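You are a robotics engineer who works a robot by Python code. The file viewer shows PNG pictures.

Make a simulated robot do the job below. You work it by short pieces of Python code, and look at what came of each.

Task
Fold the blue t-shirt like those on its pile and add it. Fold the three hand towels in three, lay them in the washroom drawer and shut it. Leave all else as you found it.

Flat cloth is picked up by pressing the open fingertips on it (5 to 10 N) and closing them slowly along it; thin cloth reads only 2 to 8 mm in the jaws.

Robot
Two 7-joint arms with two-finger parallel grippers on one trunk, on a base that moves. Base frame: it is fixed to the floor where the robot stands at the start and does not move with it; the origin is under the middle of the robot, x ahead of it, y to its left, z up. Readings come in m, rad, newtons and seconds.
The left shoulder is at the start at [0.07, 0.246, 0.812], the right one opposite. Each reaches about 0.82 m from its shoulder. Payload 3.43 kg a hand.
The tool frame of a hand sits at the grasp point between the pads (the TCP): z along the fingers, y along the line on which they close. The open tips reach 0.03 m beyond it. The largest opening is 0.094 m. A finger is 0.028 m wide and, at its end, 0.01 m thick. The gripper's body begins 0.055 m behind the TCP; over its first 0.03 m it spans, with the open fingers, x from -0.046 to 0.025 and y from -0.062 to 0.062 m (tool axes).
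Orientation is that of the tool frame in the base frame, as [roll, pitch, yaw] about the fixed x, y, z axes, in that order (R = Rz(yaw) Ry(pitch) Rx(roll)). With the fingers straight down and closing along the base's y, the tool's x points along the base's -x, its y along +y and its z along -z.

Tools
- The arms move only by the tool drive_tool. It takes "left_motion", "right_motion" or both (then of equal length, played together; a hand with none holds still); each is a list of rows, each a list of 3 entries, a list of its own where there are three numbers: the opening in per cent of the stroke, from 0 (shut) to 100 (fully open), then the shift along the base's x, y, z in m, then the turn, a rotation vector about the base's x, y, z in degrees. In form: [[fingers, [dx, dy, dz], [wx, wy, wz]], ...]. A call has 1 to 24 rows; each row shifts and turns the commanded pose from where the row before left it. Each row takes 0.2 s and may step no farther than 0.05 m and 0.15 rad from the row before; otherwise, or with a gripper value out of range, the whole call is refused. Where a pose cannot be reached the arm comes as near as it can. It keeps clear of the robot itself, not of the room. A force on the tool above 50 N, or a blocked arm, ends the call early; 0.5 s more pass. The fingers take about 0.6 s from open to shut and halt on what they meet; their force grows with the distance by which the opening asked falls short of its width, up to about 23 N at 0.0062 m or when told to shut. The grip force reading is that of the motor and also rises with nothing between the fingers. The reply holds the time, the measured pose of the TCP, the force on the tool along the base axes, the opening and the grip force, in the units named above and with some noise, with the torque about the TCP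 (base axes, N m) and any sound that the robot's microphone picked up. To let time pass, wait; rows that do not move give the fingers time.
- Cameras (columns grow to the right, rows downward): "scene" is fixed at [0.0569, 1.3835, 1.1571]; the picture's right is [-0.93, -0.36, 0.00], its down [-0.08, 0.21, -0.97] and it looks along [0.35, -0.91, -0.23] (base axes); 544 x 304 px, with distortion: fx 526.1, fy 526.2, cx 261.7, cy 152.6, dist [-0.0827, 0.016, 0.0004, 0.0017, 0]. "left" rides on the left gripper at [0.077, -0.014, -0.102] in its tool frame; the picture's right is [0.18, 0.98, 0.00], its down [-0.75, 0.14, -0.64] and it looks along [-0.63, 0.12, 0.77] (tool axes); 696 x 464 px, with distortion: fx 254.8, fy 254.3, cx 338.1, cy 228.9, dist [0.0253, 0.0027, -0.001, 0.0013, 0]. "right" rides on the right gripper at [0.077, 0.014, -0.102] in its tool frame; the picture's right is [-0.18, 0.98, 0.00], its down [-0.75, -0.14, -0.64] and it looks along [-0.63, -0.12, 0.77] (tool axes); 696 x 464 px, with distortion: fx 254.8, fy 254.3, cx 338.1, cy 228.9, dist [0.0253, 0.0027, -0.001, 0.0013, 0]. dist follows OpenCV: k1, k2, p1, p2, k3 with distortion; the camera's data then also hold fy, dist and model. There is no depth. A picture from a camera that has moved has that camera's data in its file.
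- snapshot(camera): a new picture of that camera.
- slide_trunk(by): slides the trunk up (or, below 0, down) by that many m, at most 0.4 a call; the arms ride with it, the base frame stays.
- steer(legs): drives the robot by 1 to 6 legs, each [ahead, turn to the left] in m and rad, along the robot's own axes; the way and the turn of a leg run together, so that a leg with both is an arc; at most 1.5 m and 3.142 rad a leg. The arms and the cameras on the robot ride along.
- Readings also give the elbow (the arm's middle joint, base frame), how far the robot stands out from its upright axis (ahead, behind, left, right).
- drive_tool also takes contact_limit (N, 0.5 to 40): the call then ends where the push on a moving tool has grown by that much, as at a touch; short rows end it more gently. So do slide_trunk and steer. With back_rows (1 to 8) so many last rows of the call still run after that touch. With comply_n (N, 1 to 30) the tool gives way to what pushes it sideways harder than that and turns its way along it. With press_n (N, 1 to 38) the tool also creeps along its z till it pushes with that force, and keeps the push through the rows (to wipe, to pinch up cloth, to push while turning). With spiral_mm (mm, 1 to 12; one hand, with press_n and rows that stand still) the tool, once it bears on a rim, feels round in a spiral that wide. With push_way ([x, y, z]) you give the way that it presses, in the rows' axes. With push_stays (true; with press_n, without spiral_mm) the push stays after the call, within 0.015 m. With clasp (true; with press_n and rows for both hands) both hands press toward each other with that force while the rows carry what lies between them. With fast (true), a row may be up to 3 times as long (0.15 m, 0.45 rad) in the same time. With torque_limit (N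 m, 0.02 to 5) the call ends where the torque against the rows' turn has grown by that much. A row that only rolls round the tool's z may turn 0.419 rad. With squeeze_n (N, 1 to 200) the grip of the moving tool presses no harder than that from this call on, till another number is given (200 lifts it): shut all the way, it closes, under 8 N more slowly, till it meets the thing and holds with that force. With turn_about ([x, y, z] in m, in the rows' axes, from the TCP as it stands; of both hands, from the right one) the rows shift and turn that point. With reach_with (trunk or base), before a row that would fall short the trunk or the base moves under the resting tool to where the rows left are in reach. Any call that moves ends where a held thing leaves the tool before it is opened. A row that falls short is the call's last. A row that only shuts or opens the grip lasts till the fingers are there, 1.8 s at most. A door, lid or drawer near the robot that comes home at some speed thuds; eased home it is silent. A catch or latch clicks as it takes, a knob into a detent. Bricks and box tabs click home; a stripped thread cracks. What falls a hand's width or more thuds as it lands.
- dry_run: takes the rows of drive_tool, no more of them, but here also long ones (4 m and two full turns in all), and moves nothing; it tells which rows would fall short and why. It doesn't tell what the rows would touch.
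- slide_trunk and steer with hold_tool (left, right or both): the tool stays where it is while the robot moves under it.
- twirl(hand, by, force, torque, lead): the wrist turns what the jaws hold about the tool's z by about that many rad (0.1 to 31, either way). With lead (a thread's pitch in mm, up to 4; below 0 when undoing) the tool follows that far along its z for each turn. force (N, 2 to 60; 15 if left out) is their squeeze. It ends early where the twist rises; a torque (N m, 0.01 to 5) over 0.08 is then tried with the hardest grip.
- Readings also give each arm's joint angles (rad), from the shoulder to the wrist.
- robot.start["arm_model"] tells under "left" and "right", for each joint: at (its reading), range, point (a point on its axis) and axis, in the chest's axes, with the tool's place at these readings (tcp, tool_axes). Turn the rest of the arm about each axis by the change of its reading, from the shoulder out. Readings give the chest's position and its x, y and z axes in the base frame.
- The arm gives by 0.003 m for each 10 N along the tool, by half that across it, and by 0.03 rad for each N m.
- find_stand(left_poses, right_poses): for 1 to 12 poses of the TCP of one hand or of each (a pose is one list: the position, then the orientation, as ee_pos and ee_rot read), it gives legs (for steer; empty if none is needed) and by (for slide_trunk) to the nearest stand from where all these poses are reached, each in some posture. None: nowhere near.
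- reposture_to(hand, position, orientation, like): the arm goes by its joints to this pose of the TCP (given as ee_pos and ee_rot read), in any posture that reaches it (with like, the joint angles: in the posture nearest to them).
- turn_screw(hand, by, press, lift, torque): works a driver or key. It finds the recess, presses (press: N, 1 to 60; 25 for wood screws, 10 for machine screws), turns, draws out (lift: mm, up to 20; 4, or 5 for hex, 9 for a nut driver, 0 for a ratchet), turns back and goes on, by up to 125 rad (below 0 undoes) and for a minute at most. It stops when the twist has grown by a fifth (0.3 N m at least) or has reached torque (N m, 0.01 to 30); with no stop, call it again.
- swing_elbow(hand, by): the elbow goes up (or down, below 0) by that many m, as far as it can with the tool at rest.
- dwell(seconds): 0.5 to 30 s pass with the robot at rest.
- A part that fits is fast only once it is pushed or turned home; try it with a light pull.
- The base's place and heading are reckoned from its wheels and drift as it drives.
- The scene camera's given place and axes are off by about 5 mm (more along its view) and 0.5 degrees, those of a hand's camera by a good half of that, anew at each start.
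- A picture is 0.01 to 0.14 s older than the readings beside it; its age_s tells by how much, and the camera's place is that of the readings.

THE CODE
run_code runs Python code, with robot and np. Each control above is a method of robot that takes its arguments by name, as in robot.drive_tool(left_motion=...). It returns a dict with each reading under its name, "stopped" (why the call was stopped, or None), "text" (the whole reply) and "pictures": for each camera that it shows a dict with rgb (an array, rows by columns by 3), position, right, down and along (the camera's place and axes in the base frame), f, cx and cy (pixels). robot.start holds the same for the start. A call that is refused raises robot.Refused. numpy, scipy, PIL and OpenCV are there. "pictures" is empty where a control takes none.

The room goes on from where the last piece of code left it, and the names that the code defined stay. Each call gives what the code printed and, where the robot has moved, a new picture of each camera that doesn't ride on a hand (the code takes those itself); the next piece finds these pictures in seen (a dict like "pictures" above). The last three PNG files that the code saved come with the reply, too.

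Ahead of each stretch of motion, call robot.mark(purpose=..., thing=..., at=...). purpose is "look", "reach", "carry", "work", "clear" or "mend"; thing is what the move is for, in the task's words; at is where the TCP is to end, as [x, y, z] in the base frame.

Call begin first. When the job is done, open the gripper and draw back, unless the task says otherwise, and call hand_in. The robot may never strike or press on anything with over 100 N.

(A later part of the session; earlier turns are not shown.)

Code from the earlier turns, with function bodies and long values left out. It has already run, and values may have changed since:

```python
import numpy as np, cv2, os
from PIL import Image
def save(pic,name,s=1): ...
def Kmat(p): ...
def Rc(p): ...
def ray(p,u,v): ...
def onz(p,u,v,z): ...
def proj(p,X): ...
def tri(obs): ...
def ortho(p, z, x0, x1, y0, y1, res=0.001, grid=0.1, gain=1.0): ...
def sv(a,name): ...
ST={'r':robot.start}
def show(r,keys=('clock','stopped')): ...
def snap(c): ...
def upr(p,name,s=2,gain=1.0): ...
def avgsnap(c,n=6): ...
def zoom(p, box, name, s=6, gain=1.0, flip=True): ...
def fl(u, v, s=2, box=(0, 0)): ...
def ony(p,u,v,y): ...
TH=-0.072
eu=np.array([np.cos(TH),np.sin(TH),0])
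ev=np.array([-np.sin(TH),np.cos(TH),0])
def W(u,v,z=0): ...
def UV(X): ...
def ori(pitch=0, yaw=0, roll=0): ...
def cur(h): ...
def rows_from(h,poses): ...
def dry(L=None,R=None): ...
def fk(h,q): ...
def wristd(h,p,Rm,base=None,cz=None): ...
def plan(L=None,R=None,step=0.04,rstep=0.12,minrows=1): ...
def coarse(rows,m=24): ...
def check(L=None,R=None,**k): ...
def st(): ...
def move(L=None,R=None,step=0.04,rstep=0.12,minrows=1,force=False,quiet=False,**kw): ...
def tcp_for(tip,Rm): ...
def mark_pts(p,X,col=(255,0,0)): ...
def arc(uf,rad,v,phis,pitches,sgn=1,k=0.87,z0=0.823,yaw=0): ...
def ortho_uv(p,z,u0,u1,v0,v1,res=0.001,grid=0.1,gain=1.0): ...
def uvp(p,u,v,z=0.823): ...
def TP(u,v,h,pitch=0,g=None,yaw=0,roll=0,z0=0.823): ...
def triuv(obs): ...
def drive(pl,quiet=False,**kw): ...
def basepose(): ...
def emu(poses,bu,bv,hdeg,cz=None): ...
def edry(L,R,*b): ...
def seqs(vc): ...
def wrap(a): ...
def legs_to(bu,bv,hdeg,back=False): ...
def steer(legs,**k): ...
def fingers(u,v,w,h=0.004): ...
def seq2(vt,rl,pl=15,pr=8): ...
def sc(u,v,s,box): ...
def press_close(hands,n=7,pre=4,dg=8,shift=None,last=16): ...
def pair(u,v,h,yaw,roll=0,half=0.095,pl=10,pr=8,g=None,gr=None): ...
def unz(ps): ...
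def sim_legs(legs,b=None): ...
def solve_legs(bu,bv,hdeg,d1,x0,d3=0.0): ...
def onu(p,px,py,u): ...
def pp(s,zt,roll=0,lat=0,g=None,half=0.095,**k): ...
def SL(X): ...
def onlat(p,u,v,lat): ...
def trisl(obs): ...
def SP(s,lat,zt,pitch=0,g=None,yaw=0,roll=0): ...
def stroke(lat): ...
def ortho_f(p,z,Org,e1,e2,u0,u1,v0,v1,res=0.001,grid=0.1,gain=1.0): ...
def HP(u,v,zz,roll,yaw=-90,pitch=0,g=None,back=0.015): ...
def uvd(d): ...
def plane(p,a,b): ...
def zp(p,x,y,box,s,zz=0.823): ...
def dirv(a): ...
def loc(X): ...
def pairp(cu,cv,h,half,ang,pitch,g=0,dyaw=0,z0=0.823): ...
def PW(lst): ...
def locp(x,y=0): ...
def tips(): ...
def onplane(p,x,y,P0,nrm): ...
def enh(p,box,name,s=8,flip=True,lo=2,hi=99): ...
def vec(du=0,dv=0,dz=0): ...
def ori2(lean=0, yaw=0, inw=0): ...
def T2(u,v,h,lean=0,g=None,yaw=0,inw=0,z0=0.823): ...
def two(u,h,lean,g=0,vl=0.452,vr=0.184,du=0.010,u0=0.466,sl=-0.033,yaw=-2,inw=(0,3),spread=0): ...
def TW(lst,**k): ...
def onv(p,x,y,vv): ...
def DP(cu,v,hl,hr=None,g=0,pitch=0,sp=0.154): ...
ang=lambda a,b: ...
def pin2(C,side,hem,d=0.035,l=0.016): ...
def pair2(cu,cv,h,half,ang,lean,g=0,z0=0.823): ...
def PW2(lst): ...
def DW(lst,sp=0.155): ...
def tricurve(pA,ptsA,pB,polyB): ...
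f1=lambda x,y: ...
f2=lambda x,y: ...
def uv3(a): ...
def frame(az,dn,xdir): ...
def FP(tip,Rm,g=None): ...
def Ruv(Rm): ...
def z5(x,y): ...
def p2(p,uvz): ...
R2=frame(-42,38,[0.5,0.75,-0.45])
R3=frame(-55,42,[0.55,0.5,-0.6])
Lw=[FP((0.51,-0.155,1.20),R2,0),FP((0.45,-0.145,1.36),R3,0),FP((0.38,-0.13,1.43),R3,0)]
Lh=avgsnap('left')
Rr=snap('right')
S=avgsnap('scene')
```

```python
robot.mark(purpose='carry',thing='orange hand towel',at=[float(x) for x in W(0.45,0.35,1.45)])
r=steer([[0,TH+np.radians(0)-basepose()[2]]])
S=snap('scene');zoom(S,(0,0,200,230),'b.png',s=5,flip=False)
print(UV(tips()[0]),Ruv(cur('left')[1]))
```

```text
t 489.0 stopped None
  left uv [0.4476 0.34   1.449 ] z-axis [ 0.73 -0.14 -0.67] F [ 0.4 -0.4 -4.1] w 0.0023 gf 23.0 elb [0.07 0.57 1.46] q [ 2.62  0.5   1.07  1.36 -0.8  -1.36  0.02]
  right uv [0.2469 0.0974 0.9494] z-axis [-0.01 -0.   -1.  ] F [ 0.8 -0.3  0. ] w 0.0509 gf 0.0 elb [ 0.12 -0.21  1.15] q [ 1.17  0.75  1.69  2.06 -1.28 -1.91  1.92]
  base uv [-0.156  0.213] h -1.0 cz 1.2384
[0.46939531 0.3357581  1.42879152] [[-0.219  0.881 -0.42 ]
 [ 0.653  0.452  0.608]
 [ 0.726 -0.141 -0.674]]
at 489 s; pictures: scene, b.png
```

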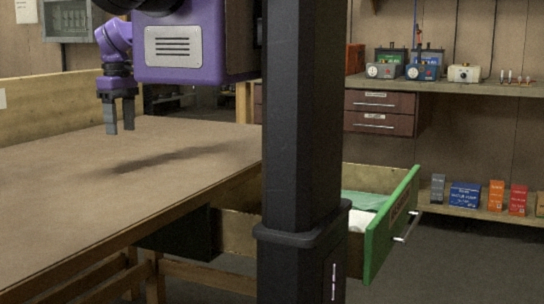

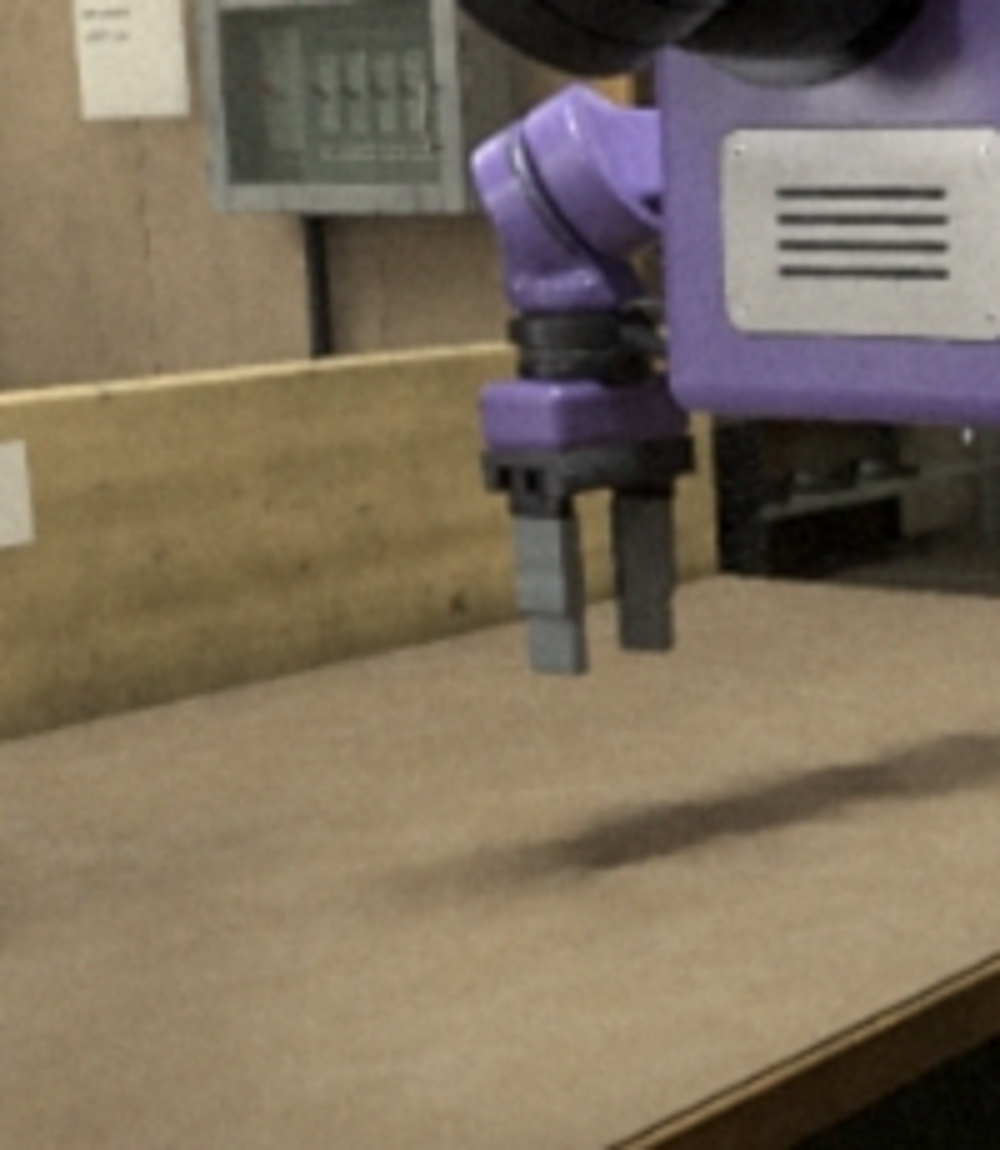

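```python
Li=snap('left');upr(Li,'a.png',s=1.2)
for P in [(0.42,0.25,1.15),(0.37,0.19,1.15),(0.44,0.22,1.15),(0.40,0.2,1.15)]: print(P,proj(S,W(*P)).round())
RL=ori2(30,60,10);print(Ruv(RL))
RR=frame(55,8,[0,0,-1]);print(Ruv(RR))
Lw=[FP((0.445,0.30,1.425),ori2(38,0,0),0),FP((0.43,0.25,1.415),RL,0)]
Rw=[FP((0.27,0.06,1.03),frame(40,50,[-0.77,-0.64,-0.3]),45),FP((0.305,0.09,1.15),RR,40)]
print(check(Lw,Rw,step=0.03,rstep=0.10))
print([wristd('left',*a[:2]) for a in Lw],[wristd('right',*a[:2]) for a in Rw])
```

```text
(0.42, 0.25, 1.15) [[10. 35.]]
(0.37, 0.19, 1.15) [[47. 34.]]
(0.44, 0.22, 1.15) [[15. 35.]]
(0.4, 0.2, 1.15) [[34. 35.]]
[[-0.358 -0.853 -0.38 ]
 [-0.793  0.492 -0.358]
 [ 0.492  0.174 -0.853]]
[[-0.08  -0.114 -0.99 ]
 [-0.819  0.574 -0.   ]
 [ 0.568  0.811 -0.139]]
right hand would fall short: row 12, 14 (row 12: joint 4 at its end (1 is at the shoulder); short by 0.005 m and 0.035 rad; another posture of the arm reaches the last pose; with reach_with the robot looks for a place from which the rows are in reach)
[0.555, 0.597] [0.256, 0.282]
at 493 s; pictures: scene, a.png
```

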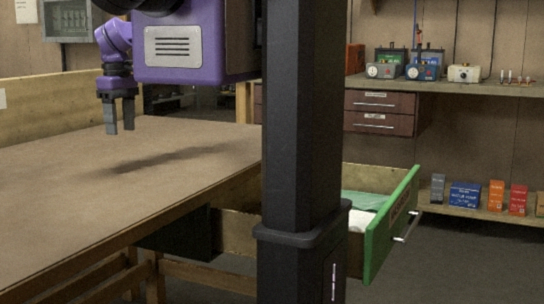

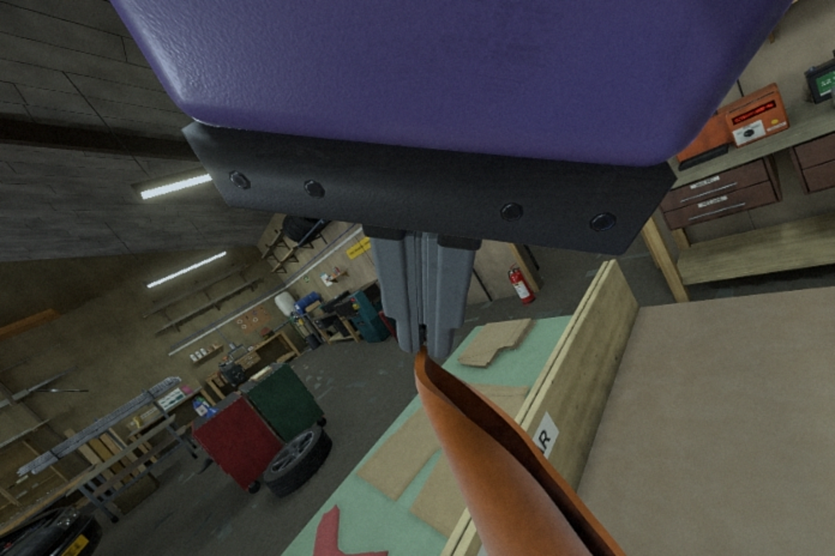

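```python
Rw=[FP((0.30,0.04,1.03),frame(45,50,[-0.7,-0.7,-0.3]),45),FP((0.315,0.085,1.15),RR,40)]
print(check(Lw,Rw,step=0.03,rstep=0.09))
robot.mark(purpose='reach',thing='orange hand towel',at=[float(x) for x in Rw[-1][0]])
r=move(Lw,Rw,step=0.03,rstep=0.09)
Ra=snap('right');upr(Ra,'a.png')
S=snap('scene');zoom(S,(0,0,160,220),'b.png',s=5,flip=False)
```

```text
every row is in reach
t 502.6 stopped None
  left uv [0.4152 0.2441 1.4411] z-axis [ 0.49  0.18 -0.85] F [ 0.2 -0.4 -2.3] w 0.0023 gf 22.6 elb [0.06 0.38 1.48] q [ 2.7  -0.19  0.59  0.82  0.04 -1.83  2.22]
  right uv [0.2974 0.0615 1.1544] z-axis [ 0.57  0.81 -0.14] F [-3.6  1.  -4.2] w 0.0391 gf 0.1 elb [-0.05 -0.32  1.22] q [ 0.82  1.51  2.12  2.38 -0.45 -0.13 -1.24]
  base uv [-0.156  0.213] h -1.0 cz 1.2385
at 503 s; pictures: scene, a.png, b.png
```

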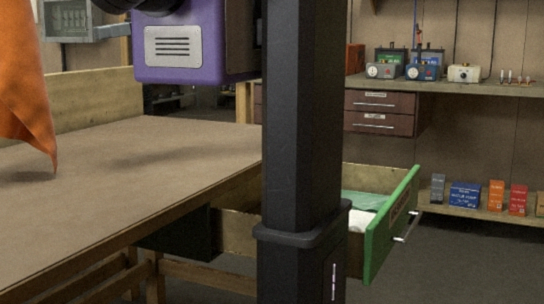

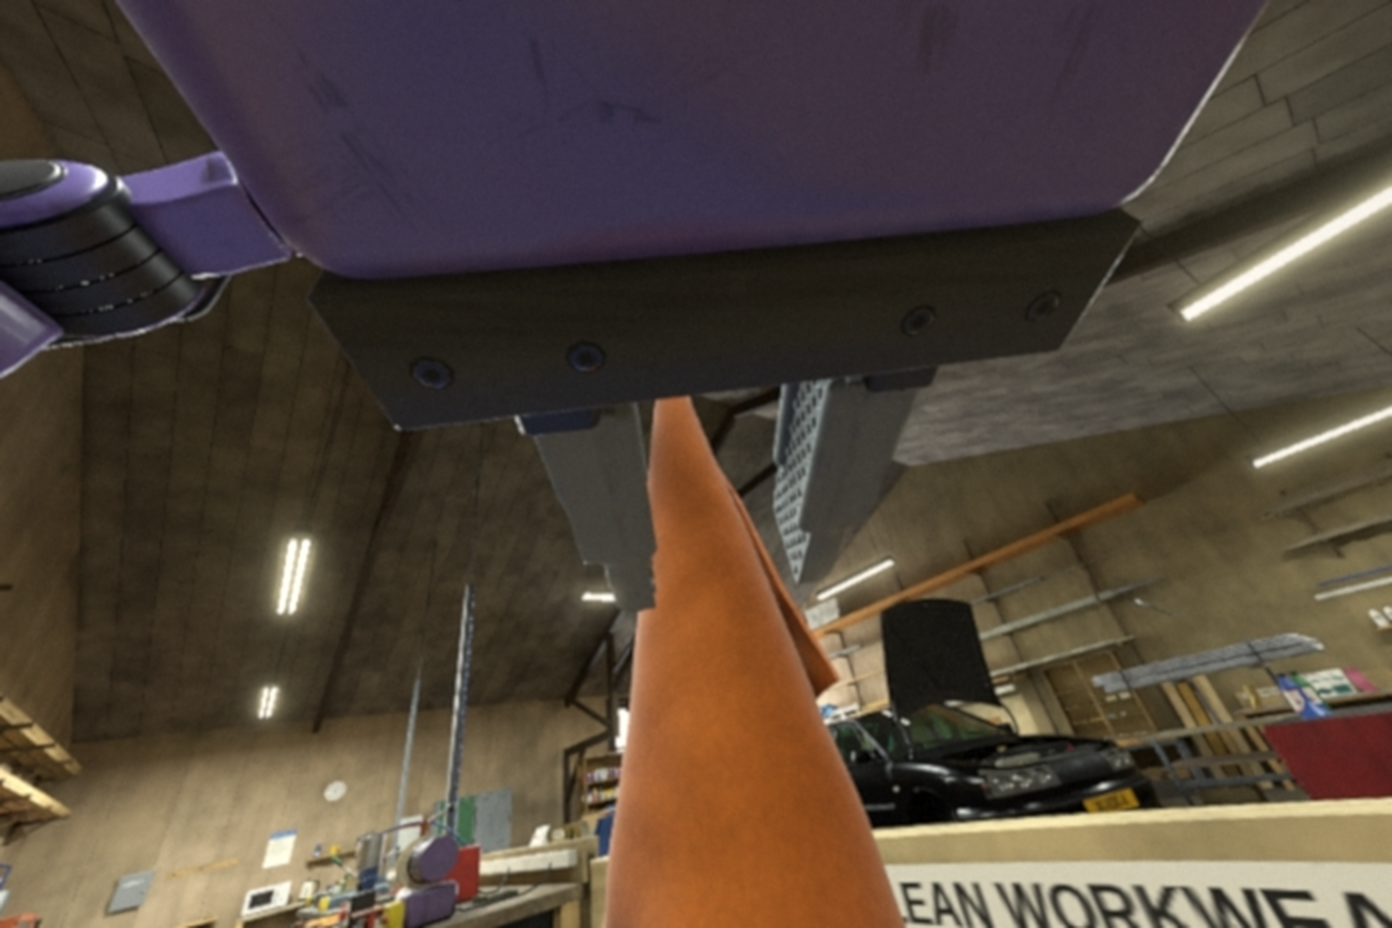

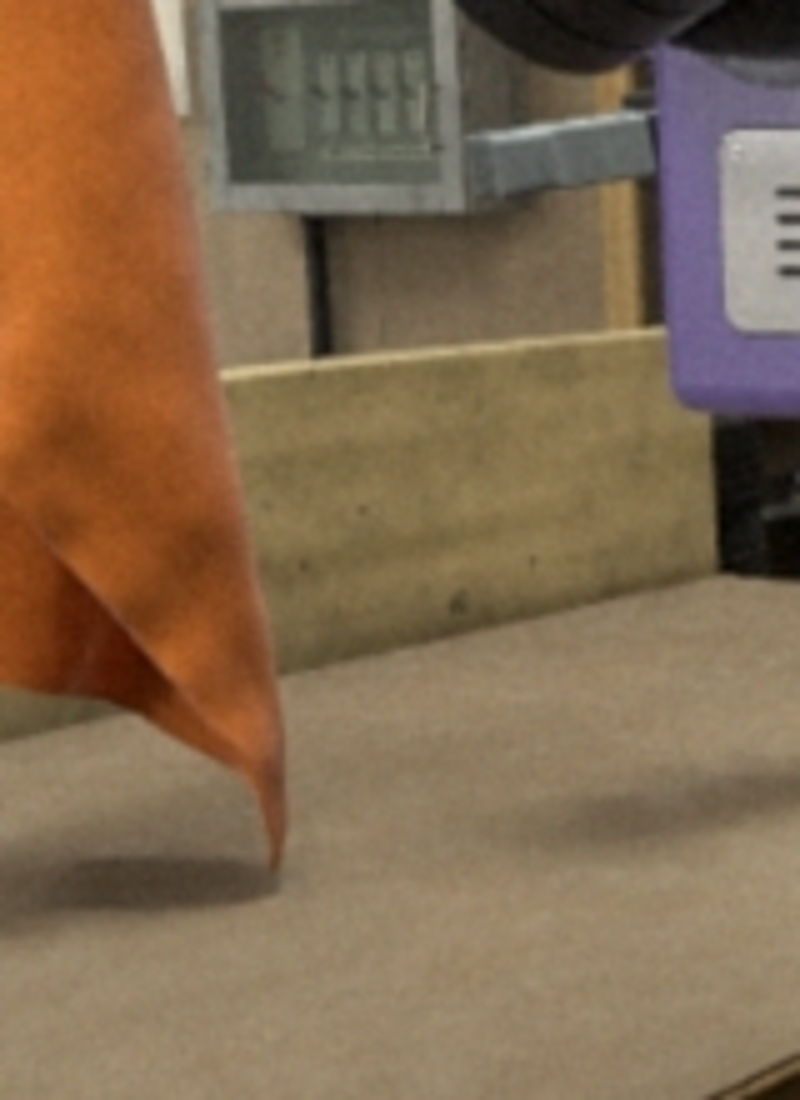

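```python
import time
ims=[]
for i in range(4):
    p=snap('right');ims.append(p['rgb'][::-1,::-1][170:464,270:470]);time.sleep(0.6)
Image.fromarray(np.hstack(ims)).resize((1600,588),Image.BICUBIC).save('a.png')
S=snap('scene');zoom(S,(0,0,160,220),'b.png',s=4,flip=False)
Lj=snap('left');upr(Lj,'c.png',s=1.5)
```

```text
at 509 s; pictures: a.png, b.png, c.png
```

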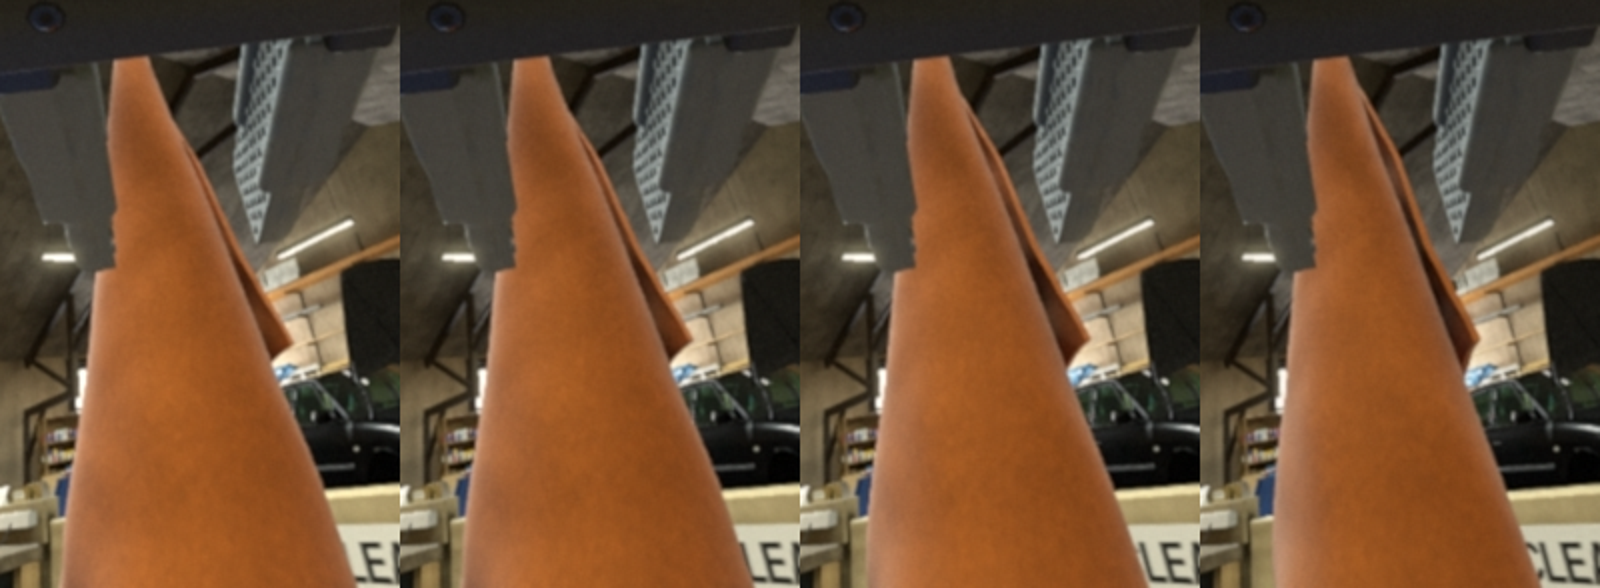

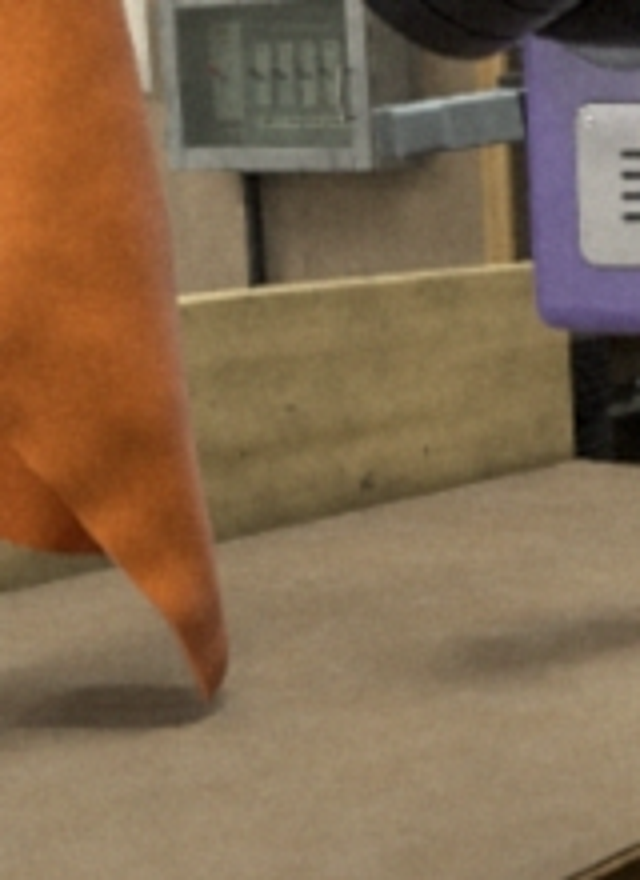

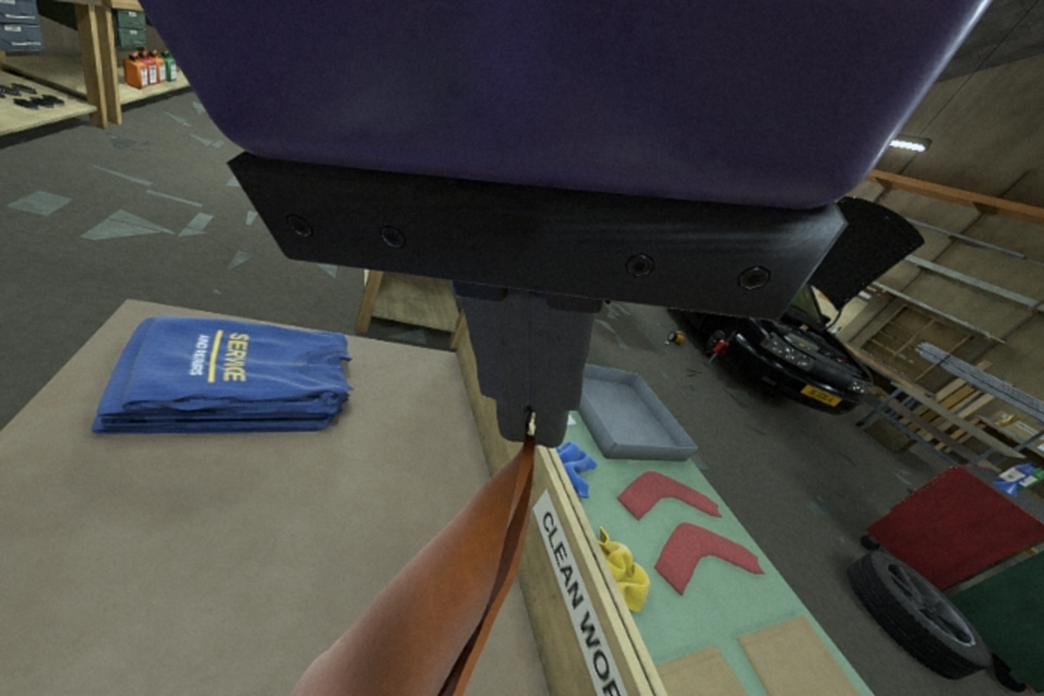

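```python
ims=[]
for i in range(8):
    r=robot.dwell(seconds=1.0);ST['r']=r
    p=snap('right');ims.append(p['rgb'][::-1,::-1][170:464,270:470])
Image.fromarray(np.vstack([np.hstack(ims[:4]),np.hstack(ims[4:])])).resize((1400,1029),Image.BICUBIC).save('a.png')
print(r['left_gripper_width'],r['clock'])
```

```text
0.0023 517.6
at 518 s; pictures: scene, a.png
```

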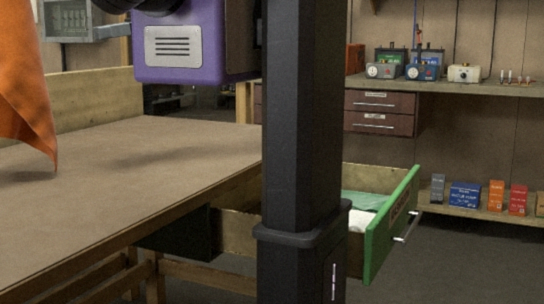

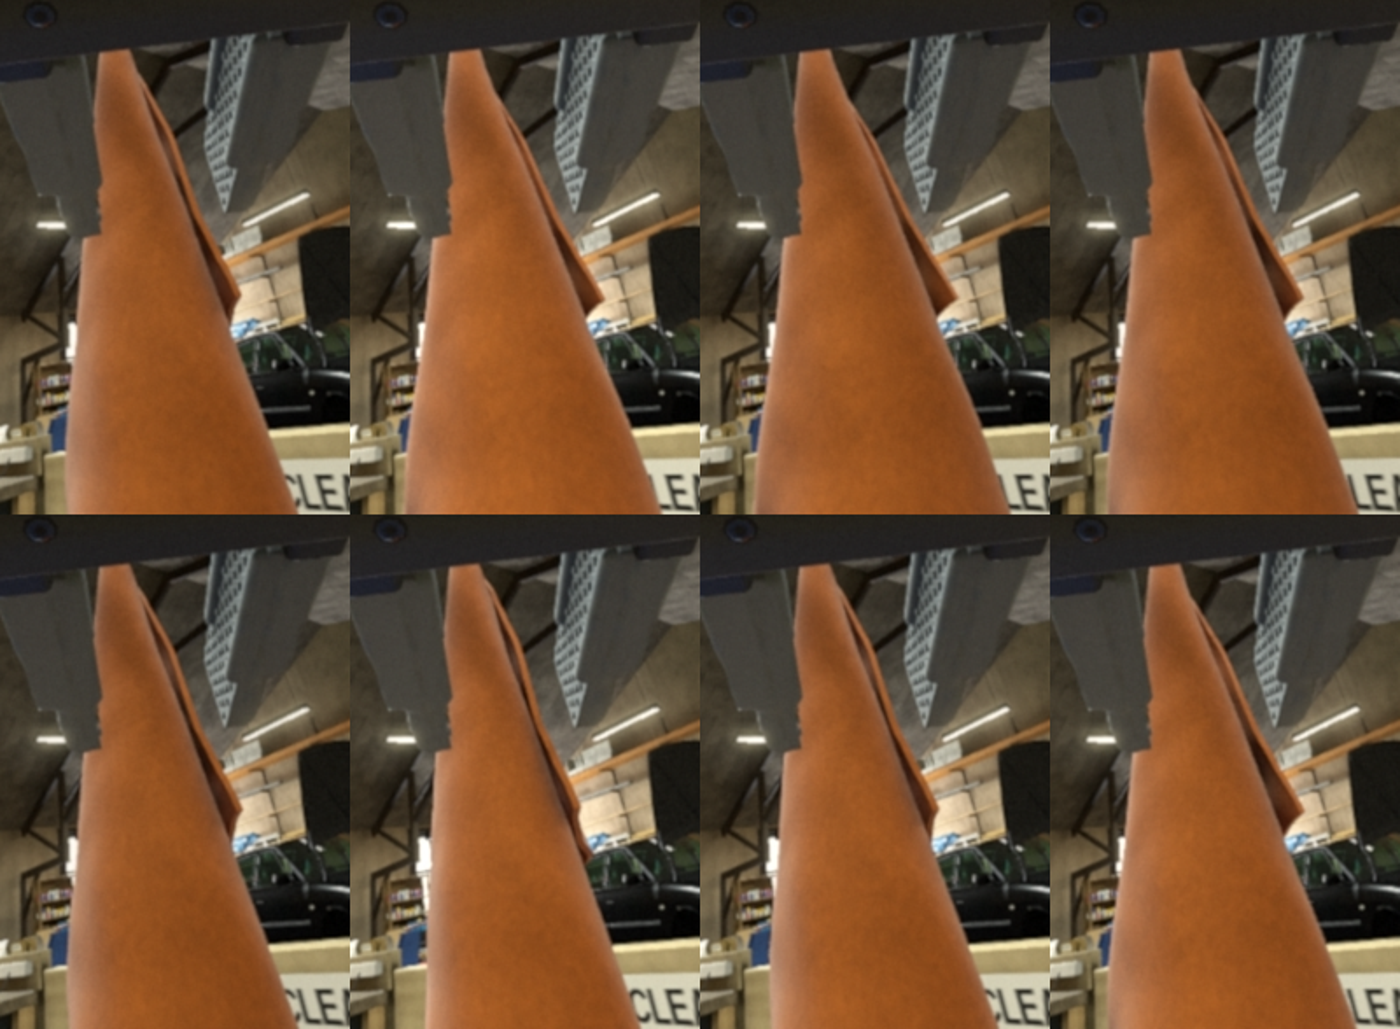

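```python
Tn=tips()[0];print(UV(Tn),UV(Ra['position']))
for px in [(812,681),(834,681)]:
    o,d=ray(Ra,*fl(*px))
    for t in (0.28,0.30,0.32,0.34,0.36,0.38,0.40):
        X=o+t*d;print(px,t,UV(X).round(3),round(np.linalg.norm(X-Tn),3))
# silhouettes of the body at Q's height
for px in [(632,700),(815,700),(800,700)]:
    o,d=ray(Ra,*fl(*px));print(px,np.degrees(np.arctan2(d@ev,d@eu)),UV(o+0.32*d).round(3))
print(UV(onplane(S,53,175,W(0,0.26,0),ev)),UV(onz(S,53,175,0.825)))
```

```text
[0.43012404 0.24930133 1.41554865] [ 0.22143464 -0.02132573  1.0906    ]
(812, 681) 0.28 [0.429 0.164 1.126] 0.302
(812, 681) 0.3 [0.443 0.177 1.128] 0.297
(812, 681) 0.32 [0.458 0.19  1.131] 0.292
(812, 681) 0.34 [0.473 0.204 1.133] 0.289
(812, 681) 0.36 [0.488 0.217 1.136] 0.288
(812, 681) 0.38 [0.503 0.23  1.138] 0.287
(812, 681) 0.4 [0.517 0.243 1.141] 0.289
(834, 681) 0.28 [0.436 0.156 1.123] 0.307
(834, 681) 0.3 [0.451 0.169 1.126] 0.302
(834, 681) 0.32 [0.466 0.181 1.128] 0.298
(834, 681) 0.34 [0.481 0.194 1.13 ] 0.295
(834, 681) 0.36 [0.497 0.207 1.133] 0.294
(834, 681) 0.38 [0.512 0.219 1.135] 0.294
(834, 681) 0.4 [0.527 0.232 1.137] 0.295
(632, 700) 60.28836965851776 [0.378 0.253 1.14 ]
(815, 700) 42.00200889707822 [0.458 0.192 1.121]
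(800, 700) 43.464774203036974 [0.453 0.198 1.123]
[0.31041803 0.26       0.8418902 ] [0.35887782 0.21662143 0.825     ]
at 518 s; pictures: none, as the robot has not moved
```

```python
RR=frame(30,8,[0,0,-1])
Lw=[FP((0.43,0.25,1.382),RL,0)]
Rw=[FP((0.385,0.135,1.118),RR,36)]
robot.mark(purpose='reach',thing='orange hand towel',at=[float(x) for x in Rw[-1][0]])
r=move(Lw,Rw,step=0.015,rstep=0.06)
ims=[]
for i in range(4):
    p=snap('right');ims.append(p['rgb'][::-1,::-1][170:464,250:450]);time.sleep(0.7)
Image.fromarray(np.hstack(ims)).resize((1600,588),Image.BICUBIC).save('a.png')
Rb=p;upr(Rb,'c.png')
```

```text
t 520.9 stopped None
  left uv [0.4153 0.2454 1.4076] z-axis [ 0.49  0.16 -0.86] F [ 0.4 -0.2 -2.8] w 0.0023 gf 23.0 elb [0.05 0.4  1.49] q [ 2.74 -0.14  0.6   1.02 -0.04 -1.66  2.21]
  right uv [0.3588 0.1205 1.1223] z-axis [ 0.86  0.49 -0.14] F [-4.2  1.8 -4.8] w 0.0331 gf 0.0 elb [ 0.09 -0.27  1.27] q [ 1.84  0.99  0.98  2.33 -0.55  0.92 -1.44]
  base uv [-0.156  0.213] h -1.0 cz 1.2385
at 522 s; pictures: scene, a.png, c.png
```

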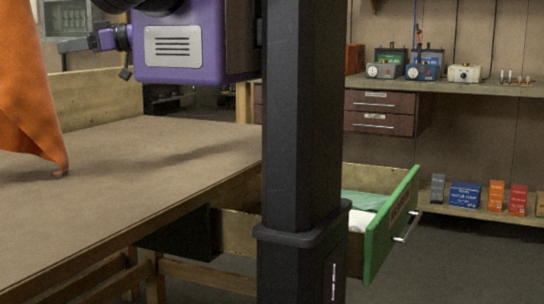

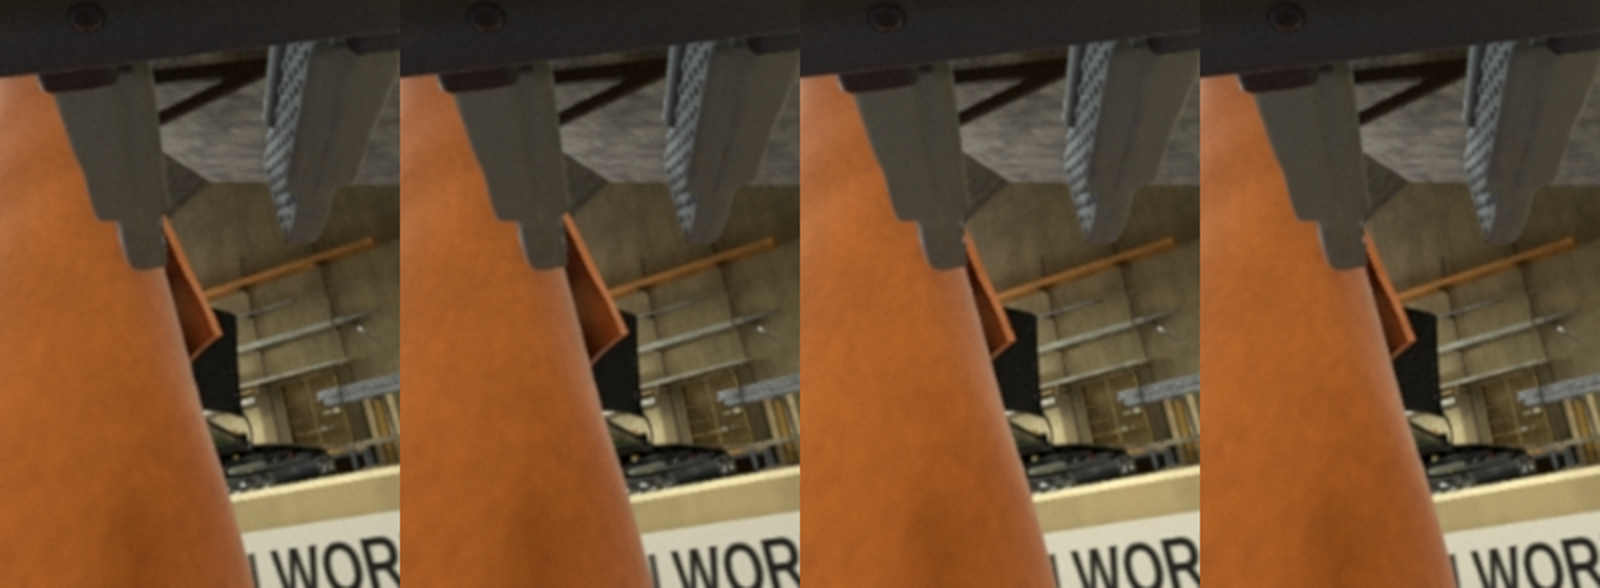

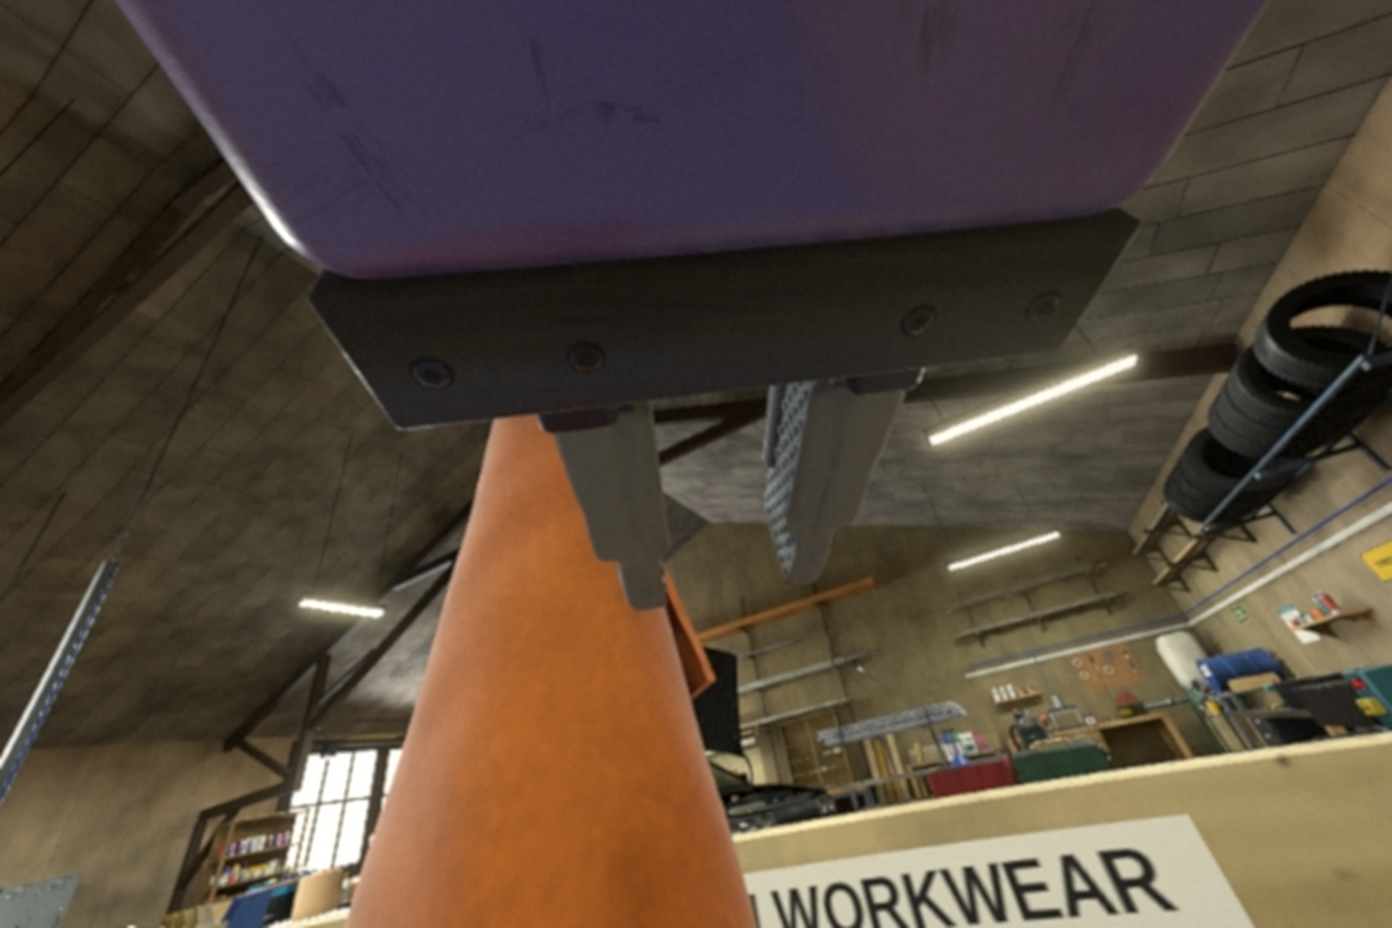

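```python
ims=[];PS=[]
for i in range(6):
    r=robot.dwell(seconds=0.7);ST['r']=r
    p=snap('right');PS.append(p);ims.append(p['rgb'][::-1,::-1][260:380,310:390])
Image.fromarray(np.hstack(ims)).resize((480*3,360),Image.BICUBIC).save('a.png')
Rb=p;enh(Rb,(300,260,400,400),'b.png',s=7)
```

```text
at 526 s; pictures: scene, a.png, b.png
```

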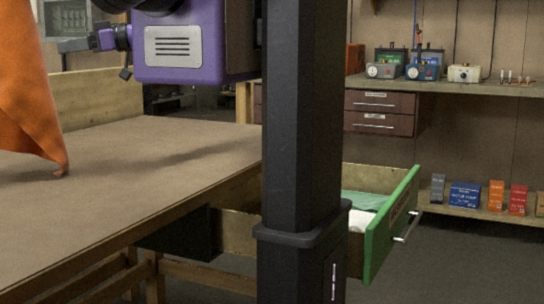

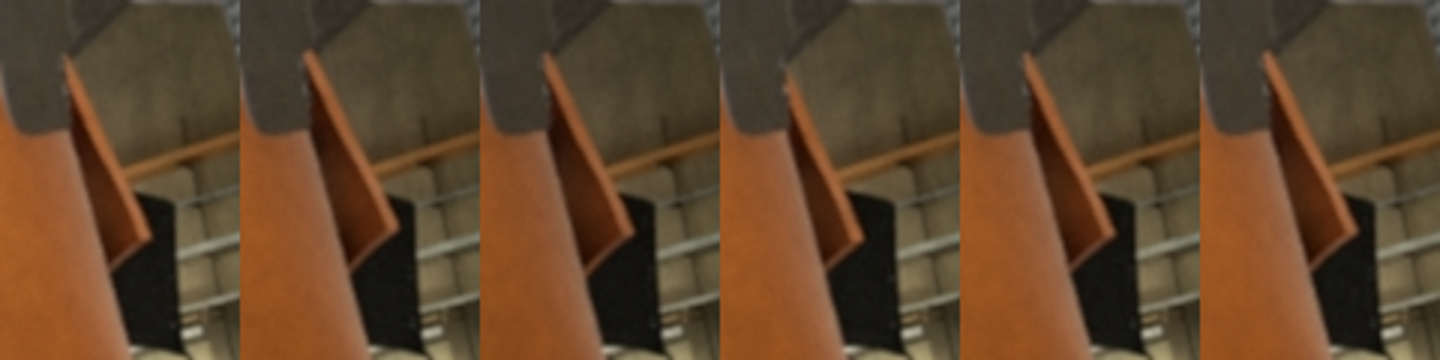

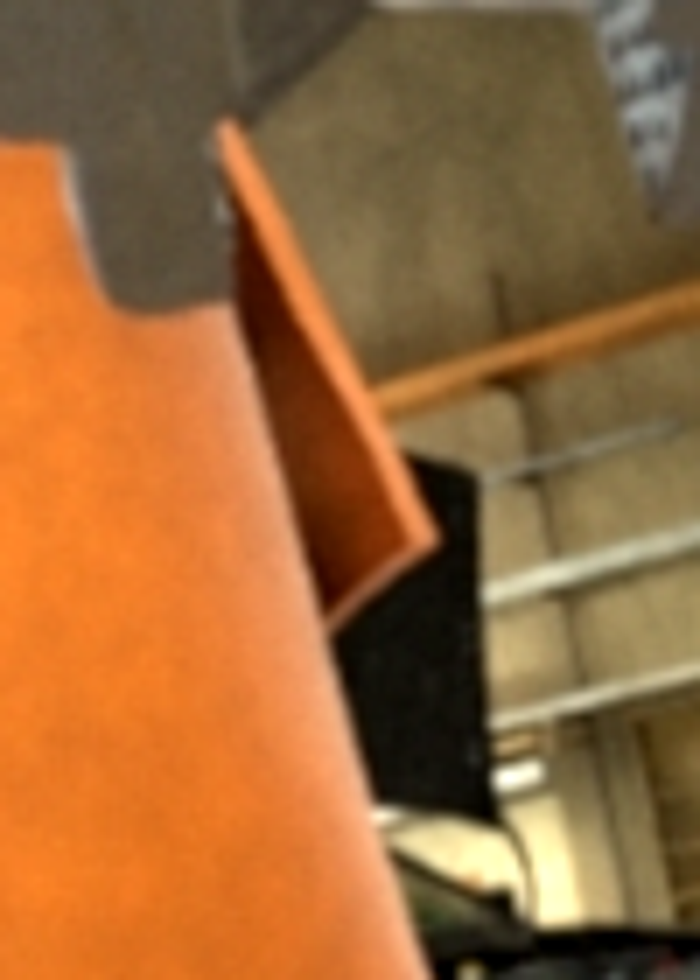

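```python
Tn2=tips()[0];Ras=dict(Ra);Ras['position']=list(np.array(Ra['position'])+(Tn2-Tn))
for a in (812,823,834): print(a,triuv([(Ras,*fl(a,681)),(Rb,*fl(719,676))]))
o,d=ray(Rb,*fl(719,676));print(UV(o),np.degrees(np.arctan2(d@ev,d@eu)))
for t in (0.18,0.2,0.22,0.24,0.26,0.28):
    X=o+t*d;print(t,UV(X).round(3),round(np.linalg.norm(X-Tn2),3))
for px in [(690,690),(425,690),(695,700)]:
    o,d=ray(Rb,*fl(*px));print(px,np.degrees(np.arctan2(d@ev,d@eu)),UV(o+0.2*d).round(3))
S=snap('scene')
for px in [(41,45),(44,60)]:
    o,d=ray(S,*px);print([UV(onplane(S,*px,W(0,vv,0),ev)).round(3) for vv in (0.28,0.24,0.20)])
```

```text
812 (array([0.4247, 0.1613, 1.0909]), [0.0005, 0.0005])
823 (array([0.442 , 0.1695, 1.0931]), [0.0006, 0.0006])
834 (array([0.4611, 0.1786, 1.0954]), [0.0017, 0.0017])
[0.25466664 0.07812257 1.059     ] 26.03825125268606
0.18 [0.414 0.156 1.088] 0.309
0.2 [0.432 0.165 1.092] 0.302
0.22 [0.45  0.173 1.095] 0.298
0.24 [0.467 0.182 1.098] 0.294
0.26 [0.485 0.191 1.102] 0.292
0.28 [0.503 0.199 1.105] 0.291
(690, 690) 29.247210183310585 [0.427 0.175 1.089]
(425, 690) 54.09135449467378 [0.369 0.236 1.102]
(695, 700) 28.89226034436326 [0.428 0.174 1.086]
[array([0.29 , 0.28 , 1.129]), array([0.335, 0.24 , 1.128]), array([0.38 , 0.2  , 1.126])]
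[array([0.285, 0.28 , 1.098]), array([0.329, 0.24 , 1.095]), array([0.374, 0.2  , 1.092])]
at 526 s; pictures: none, as the robot has not moved
```

```python
def z7(x,y): return fl((x/7+300)*2,(y/7+260)*2)
o,dq=ray(Rb,*z7(428,540));_,dl=ray(Rb,*z7(330,628));_,dh=ray(Rb,*z7(300,265))
nl=np.cross(dq,dl);nh=np.cross(dq,dh);nh/=np.linalg.norm(nh)
def uvv(x): return np.round([x@eu,x@ev,x[2]],3)
for t in (0.22,0.25,0.28):
    Q=o+t*dq;h=Tn2-Q;h/=np.linalg.norm(h);print('off plane',round(h@nh,3));h-= (h@nh)*nh;h/=np.linalg.norm(h)
    l=np.cross(nl,h);l/=np.linalg.norm(l);l*=np.sign(l@(dl-dq));print(t,UV(Q).round(3),uvv(h),uvv(l),np.degrees(np.arctan2(l@ev,l@eu)))
```

```text
off plane -0.003
0.22 [0.45  0.172 1.095] [-0.067  0.259  0.964] [ 0.424  0.882 -0.207] 64.30922764759772
off plane -0.003
0.25 [0.477 0.185 1.1  ] [-0.159  0.219  0.963] [ 0.655  0.753 -0.063] 49.004467445784144
off plane -0.003
0.28 [0.504 0.198 1.105] [-0.252  0.177  0.952] [0.876 0.461 0.146] 27.743715671063214
at 526 s; pictures: none, as the robot has not moved
```

```python
RR=frame(54,8,[0,0,-1])
Rw=[FP((0.443,0.123,1.114),RR,34)]
robot.mark(purpose='reach',thing='orange hand towel',at=[float(x) for x in FP((0.485,0.20,1.112),RR)[0]])
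r=move(None,Rw,step=0.02,rstep=0.08)
ims=[]
for i in range(4):
    p=snap('right');ims.append(p['rgb'][::-1,::-1][200:400,280:440]);time.sleep(0.5)
Image.fromarray(np.hstack(ims)).resize((1600,500),Image.BICUBIC).save('a.png')
Rc_=p;upr(Rc_,'c.png')
```

```text
t 528.1 stopped None
  left uv [0.4152 0.245  1.4076] z-axis [ 0.49  0.16 -0.86] F [ 0.2  0.1 -2.6] w 0.0023 gf 22.8 elb [0.05 0.4  1.49] q [ 2.75 -0.14  0.6   1.02 -0.04 -1.66  2.21]
  right uv [0.4254 0.0984 1.118 ] z-axis [ 0.59  0.8  -0.14] F [-3.6  1.5 -4.3] w 0.0331 gf 0.1 elb [ 0.06 -0.27  1.16] q [ 1.04  1.04  1.92  1.9  -0.93 -0.21 -0.83]
  base uv [-0.156  0.213] h -1.0 cz 1.2388
at 528 s; pictures: scene, a.png, c.png
```

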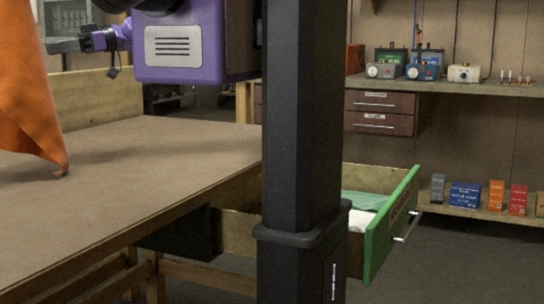

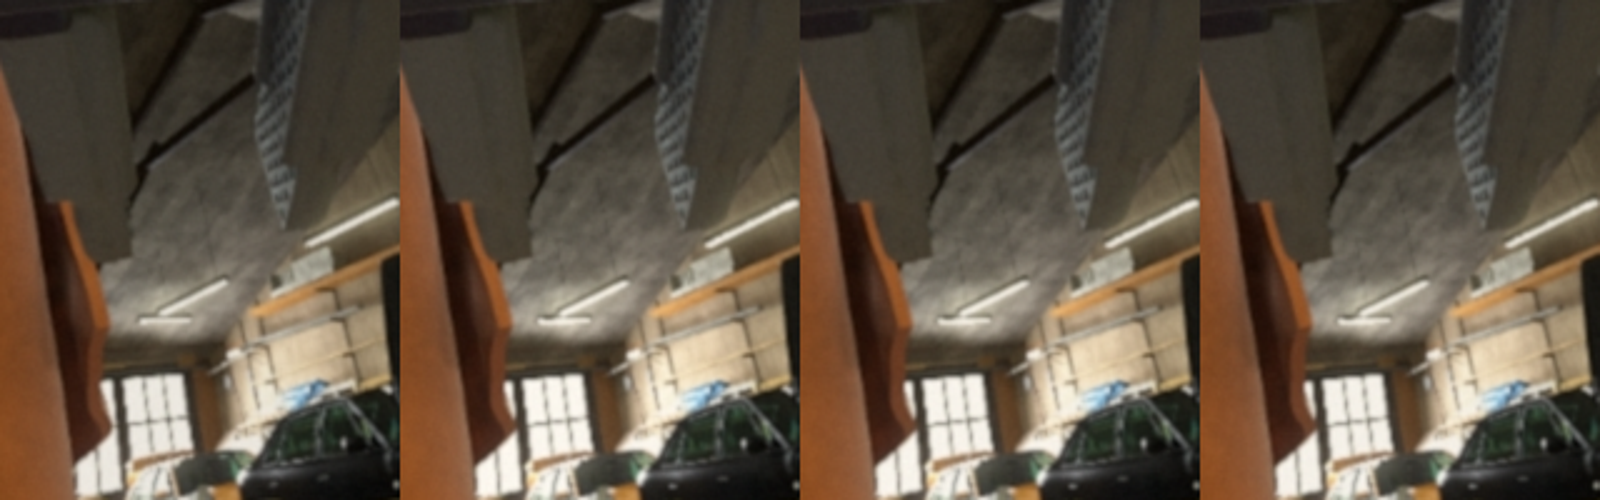

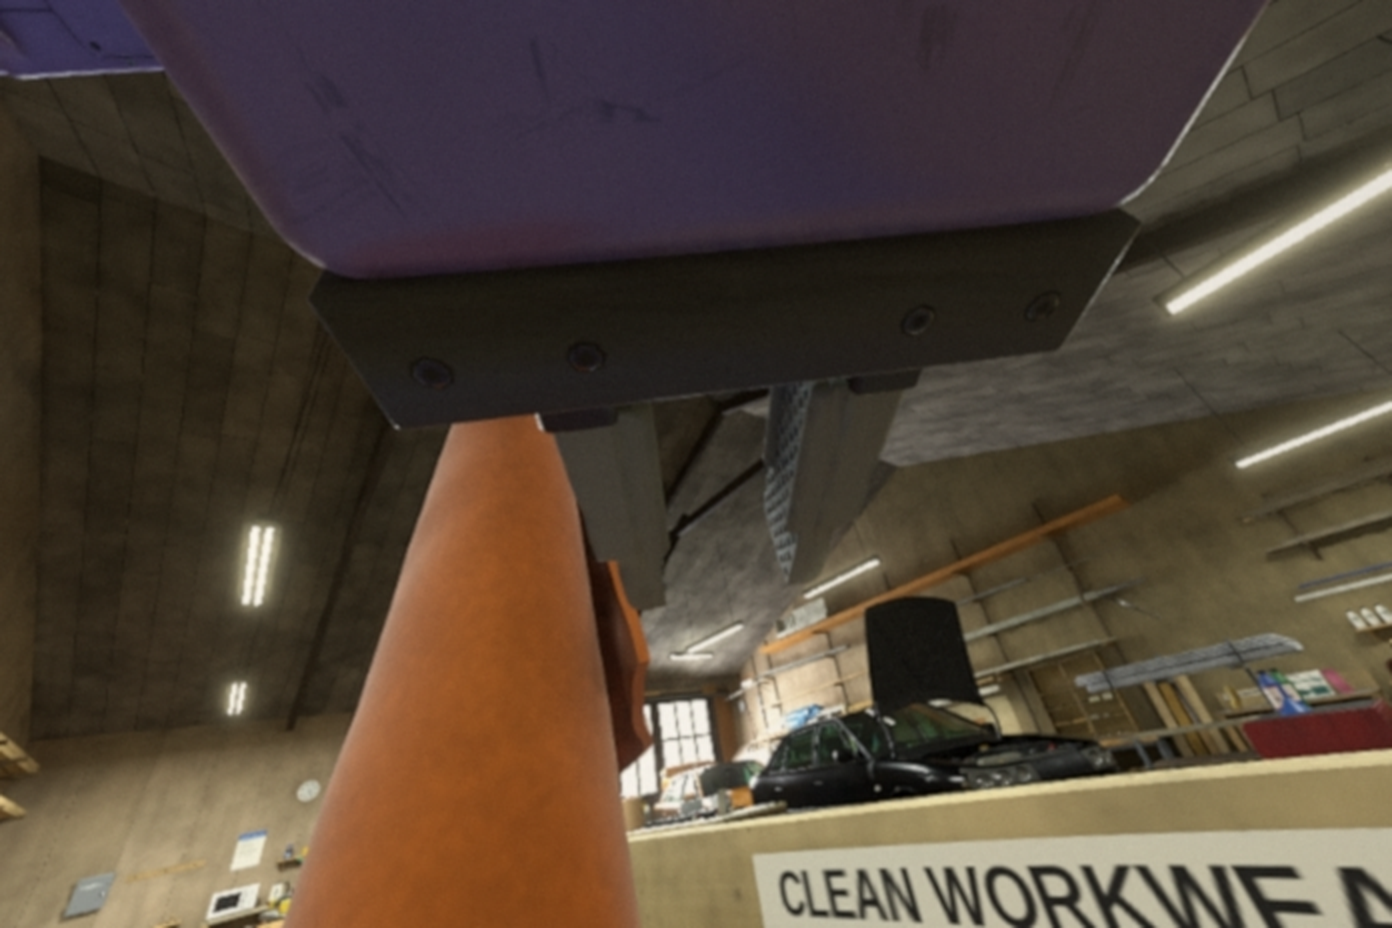

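```python
Qp,e=triuv([(Rc_,*fl(644,662)),(Rb,*fl(719,676))]);print(Qp,e,np.linalg.norm(W(*Qp)-Tn2))
def z25(x,y): return fl((x/2.5+280)*2,(y/2.5+200)*2)
print(tricurve(Rb,[z7(428,540),z7(385,445),z7(335,340),z7(280,230),z7(228,128)],Rc_,[z25(104,328),z25(100,300),z25(92,270),z25(78,240),z25(68,203)]))
print(tricurve(Rb,[z7(428,540),z7(380,585),z7(333,626)],Rc_,[z25(104,328),z25(97,355),z25(95,385),z25(98,410),z25(108,430)]))
print(UV(Rc_['position']))
for px in [(607,680),(360,680)]:
    o,d=ray(Rc_,*fl(*px));print(px,np.degrees(np.arctan2(d@ev,d@eu)),UV(o+0.2*d).round(3))
enh(Rc_,(280,260,360,400),'b.png',s=7)
```

```text
[0.4452 0.1712 1.0941] [0.0001, 0.0001] 0.2988288972717944
[(array([0.443, 0.169, 1.094]), 0.0), (array([0.444, 0.173, 1.106]), 0.0), (array([0.442, 0.176, 1.118]), 0.0), (array([0.442, 0.181, 1.133]), 0.0), (array([0.446, 0.189, 1.144]), 0.0063)]
[(array([0.443, 0.169, 1.094]), 0.0005), (array([0.447, 0.178, 1.092]), 0.0), (array([0.451, 0.186, 1.09 ]), 0.0)]
[0.34757928 0.01734904 1.0549    ]
(607, 680) 61.53510407570652 [0.441 0.19  1.093]
(360, 680) 83.20406739438444 [0.371 0.21  1.102]
at 528 s; pictures: b.png
```

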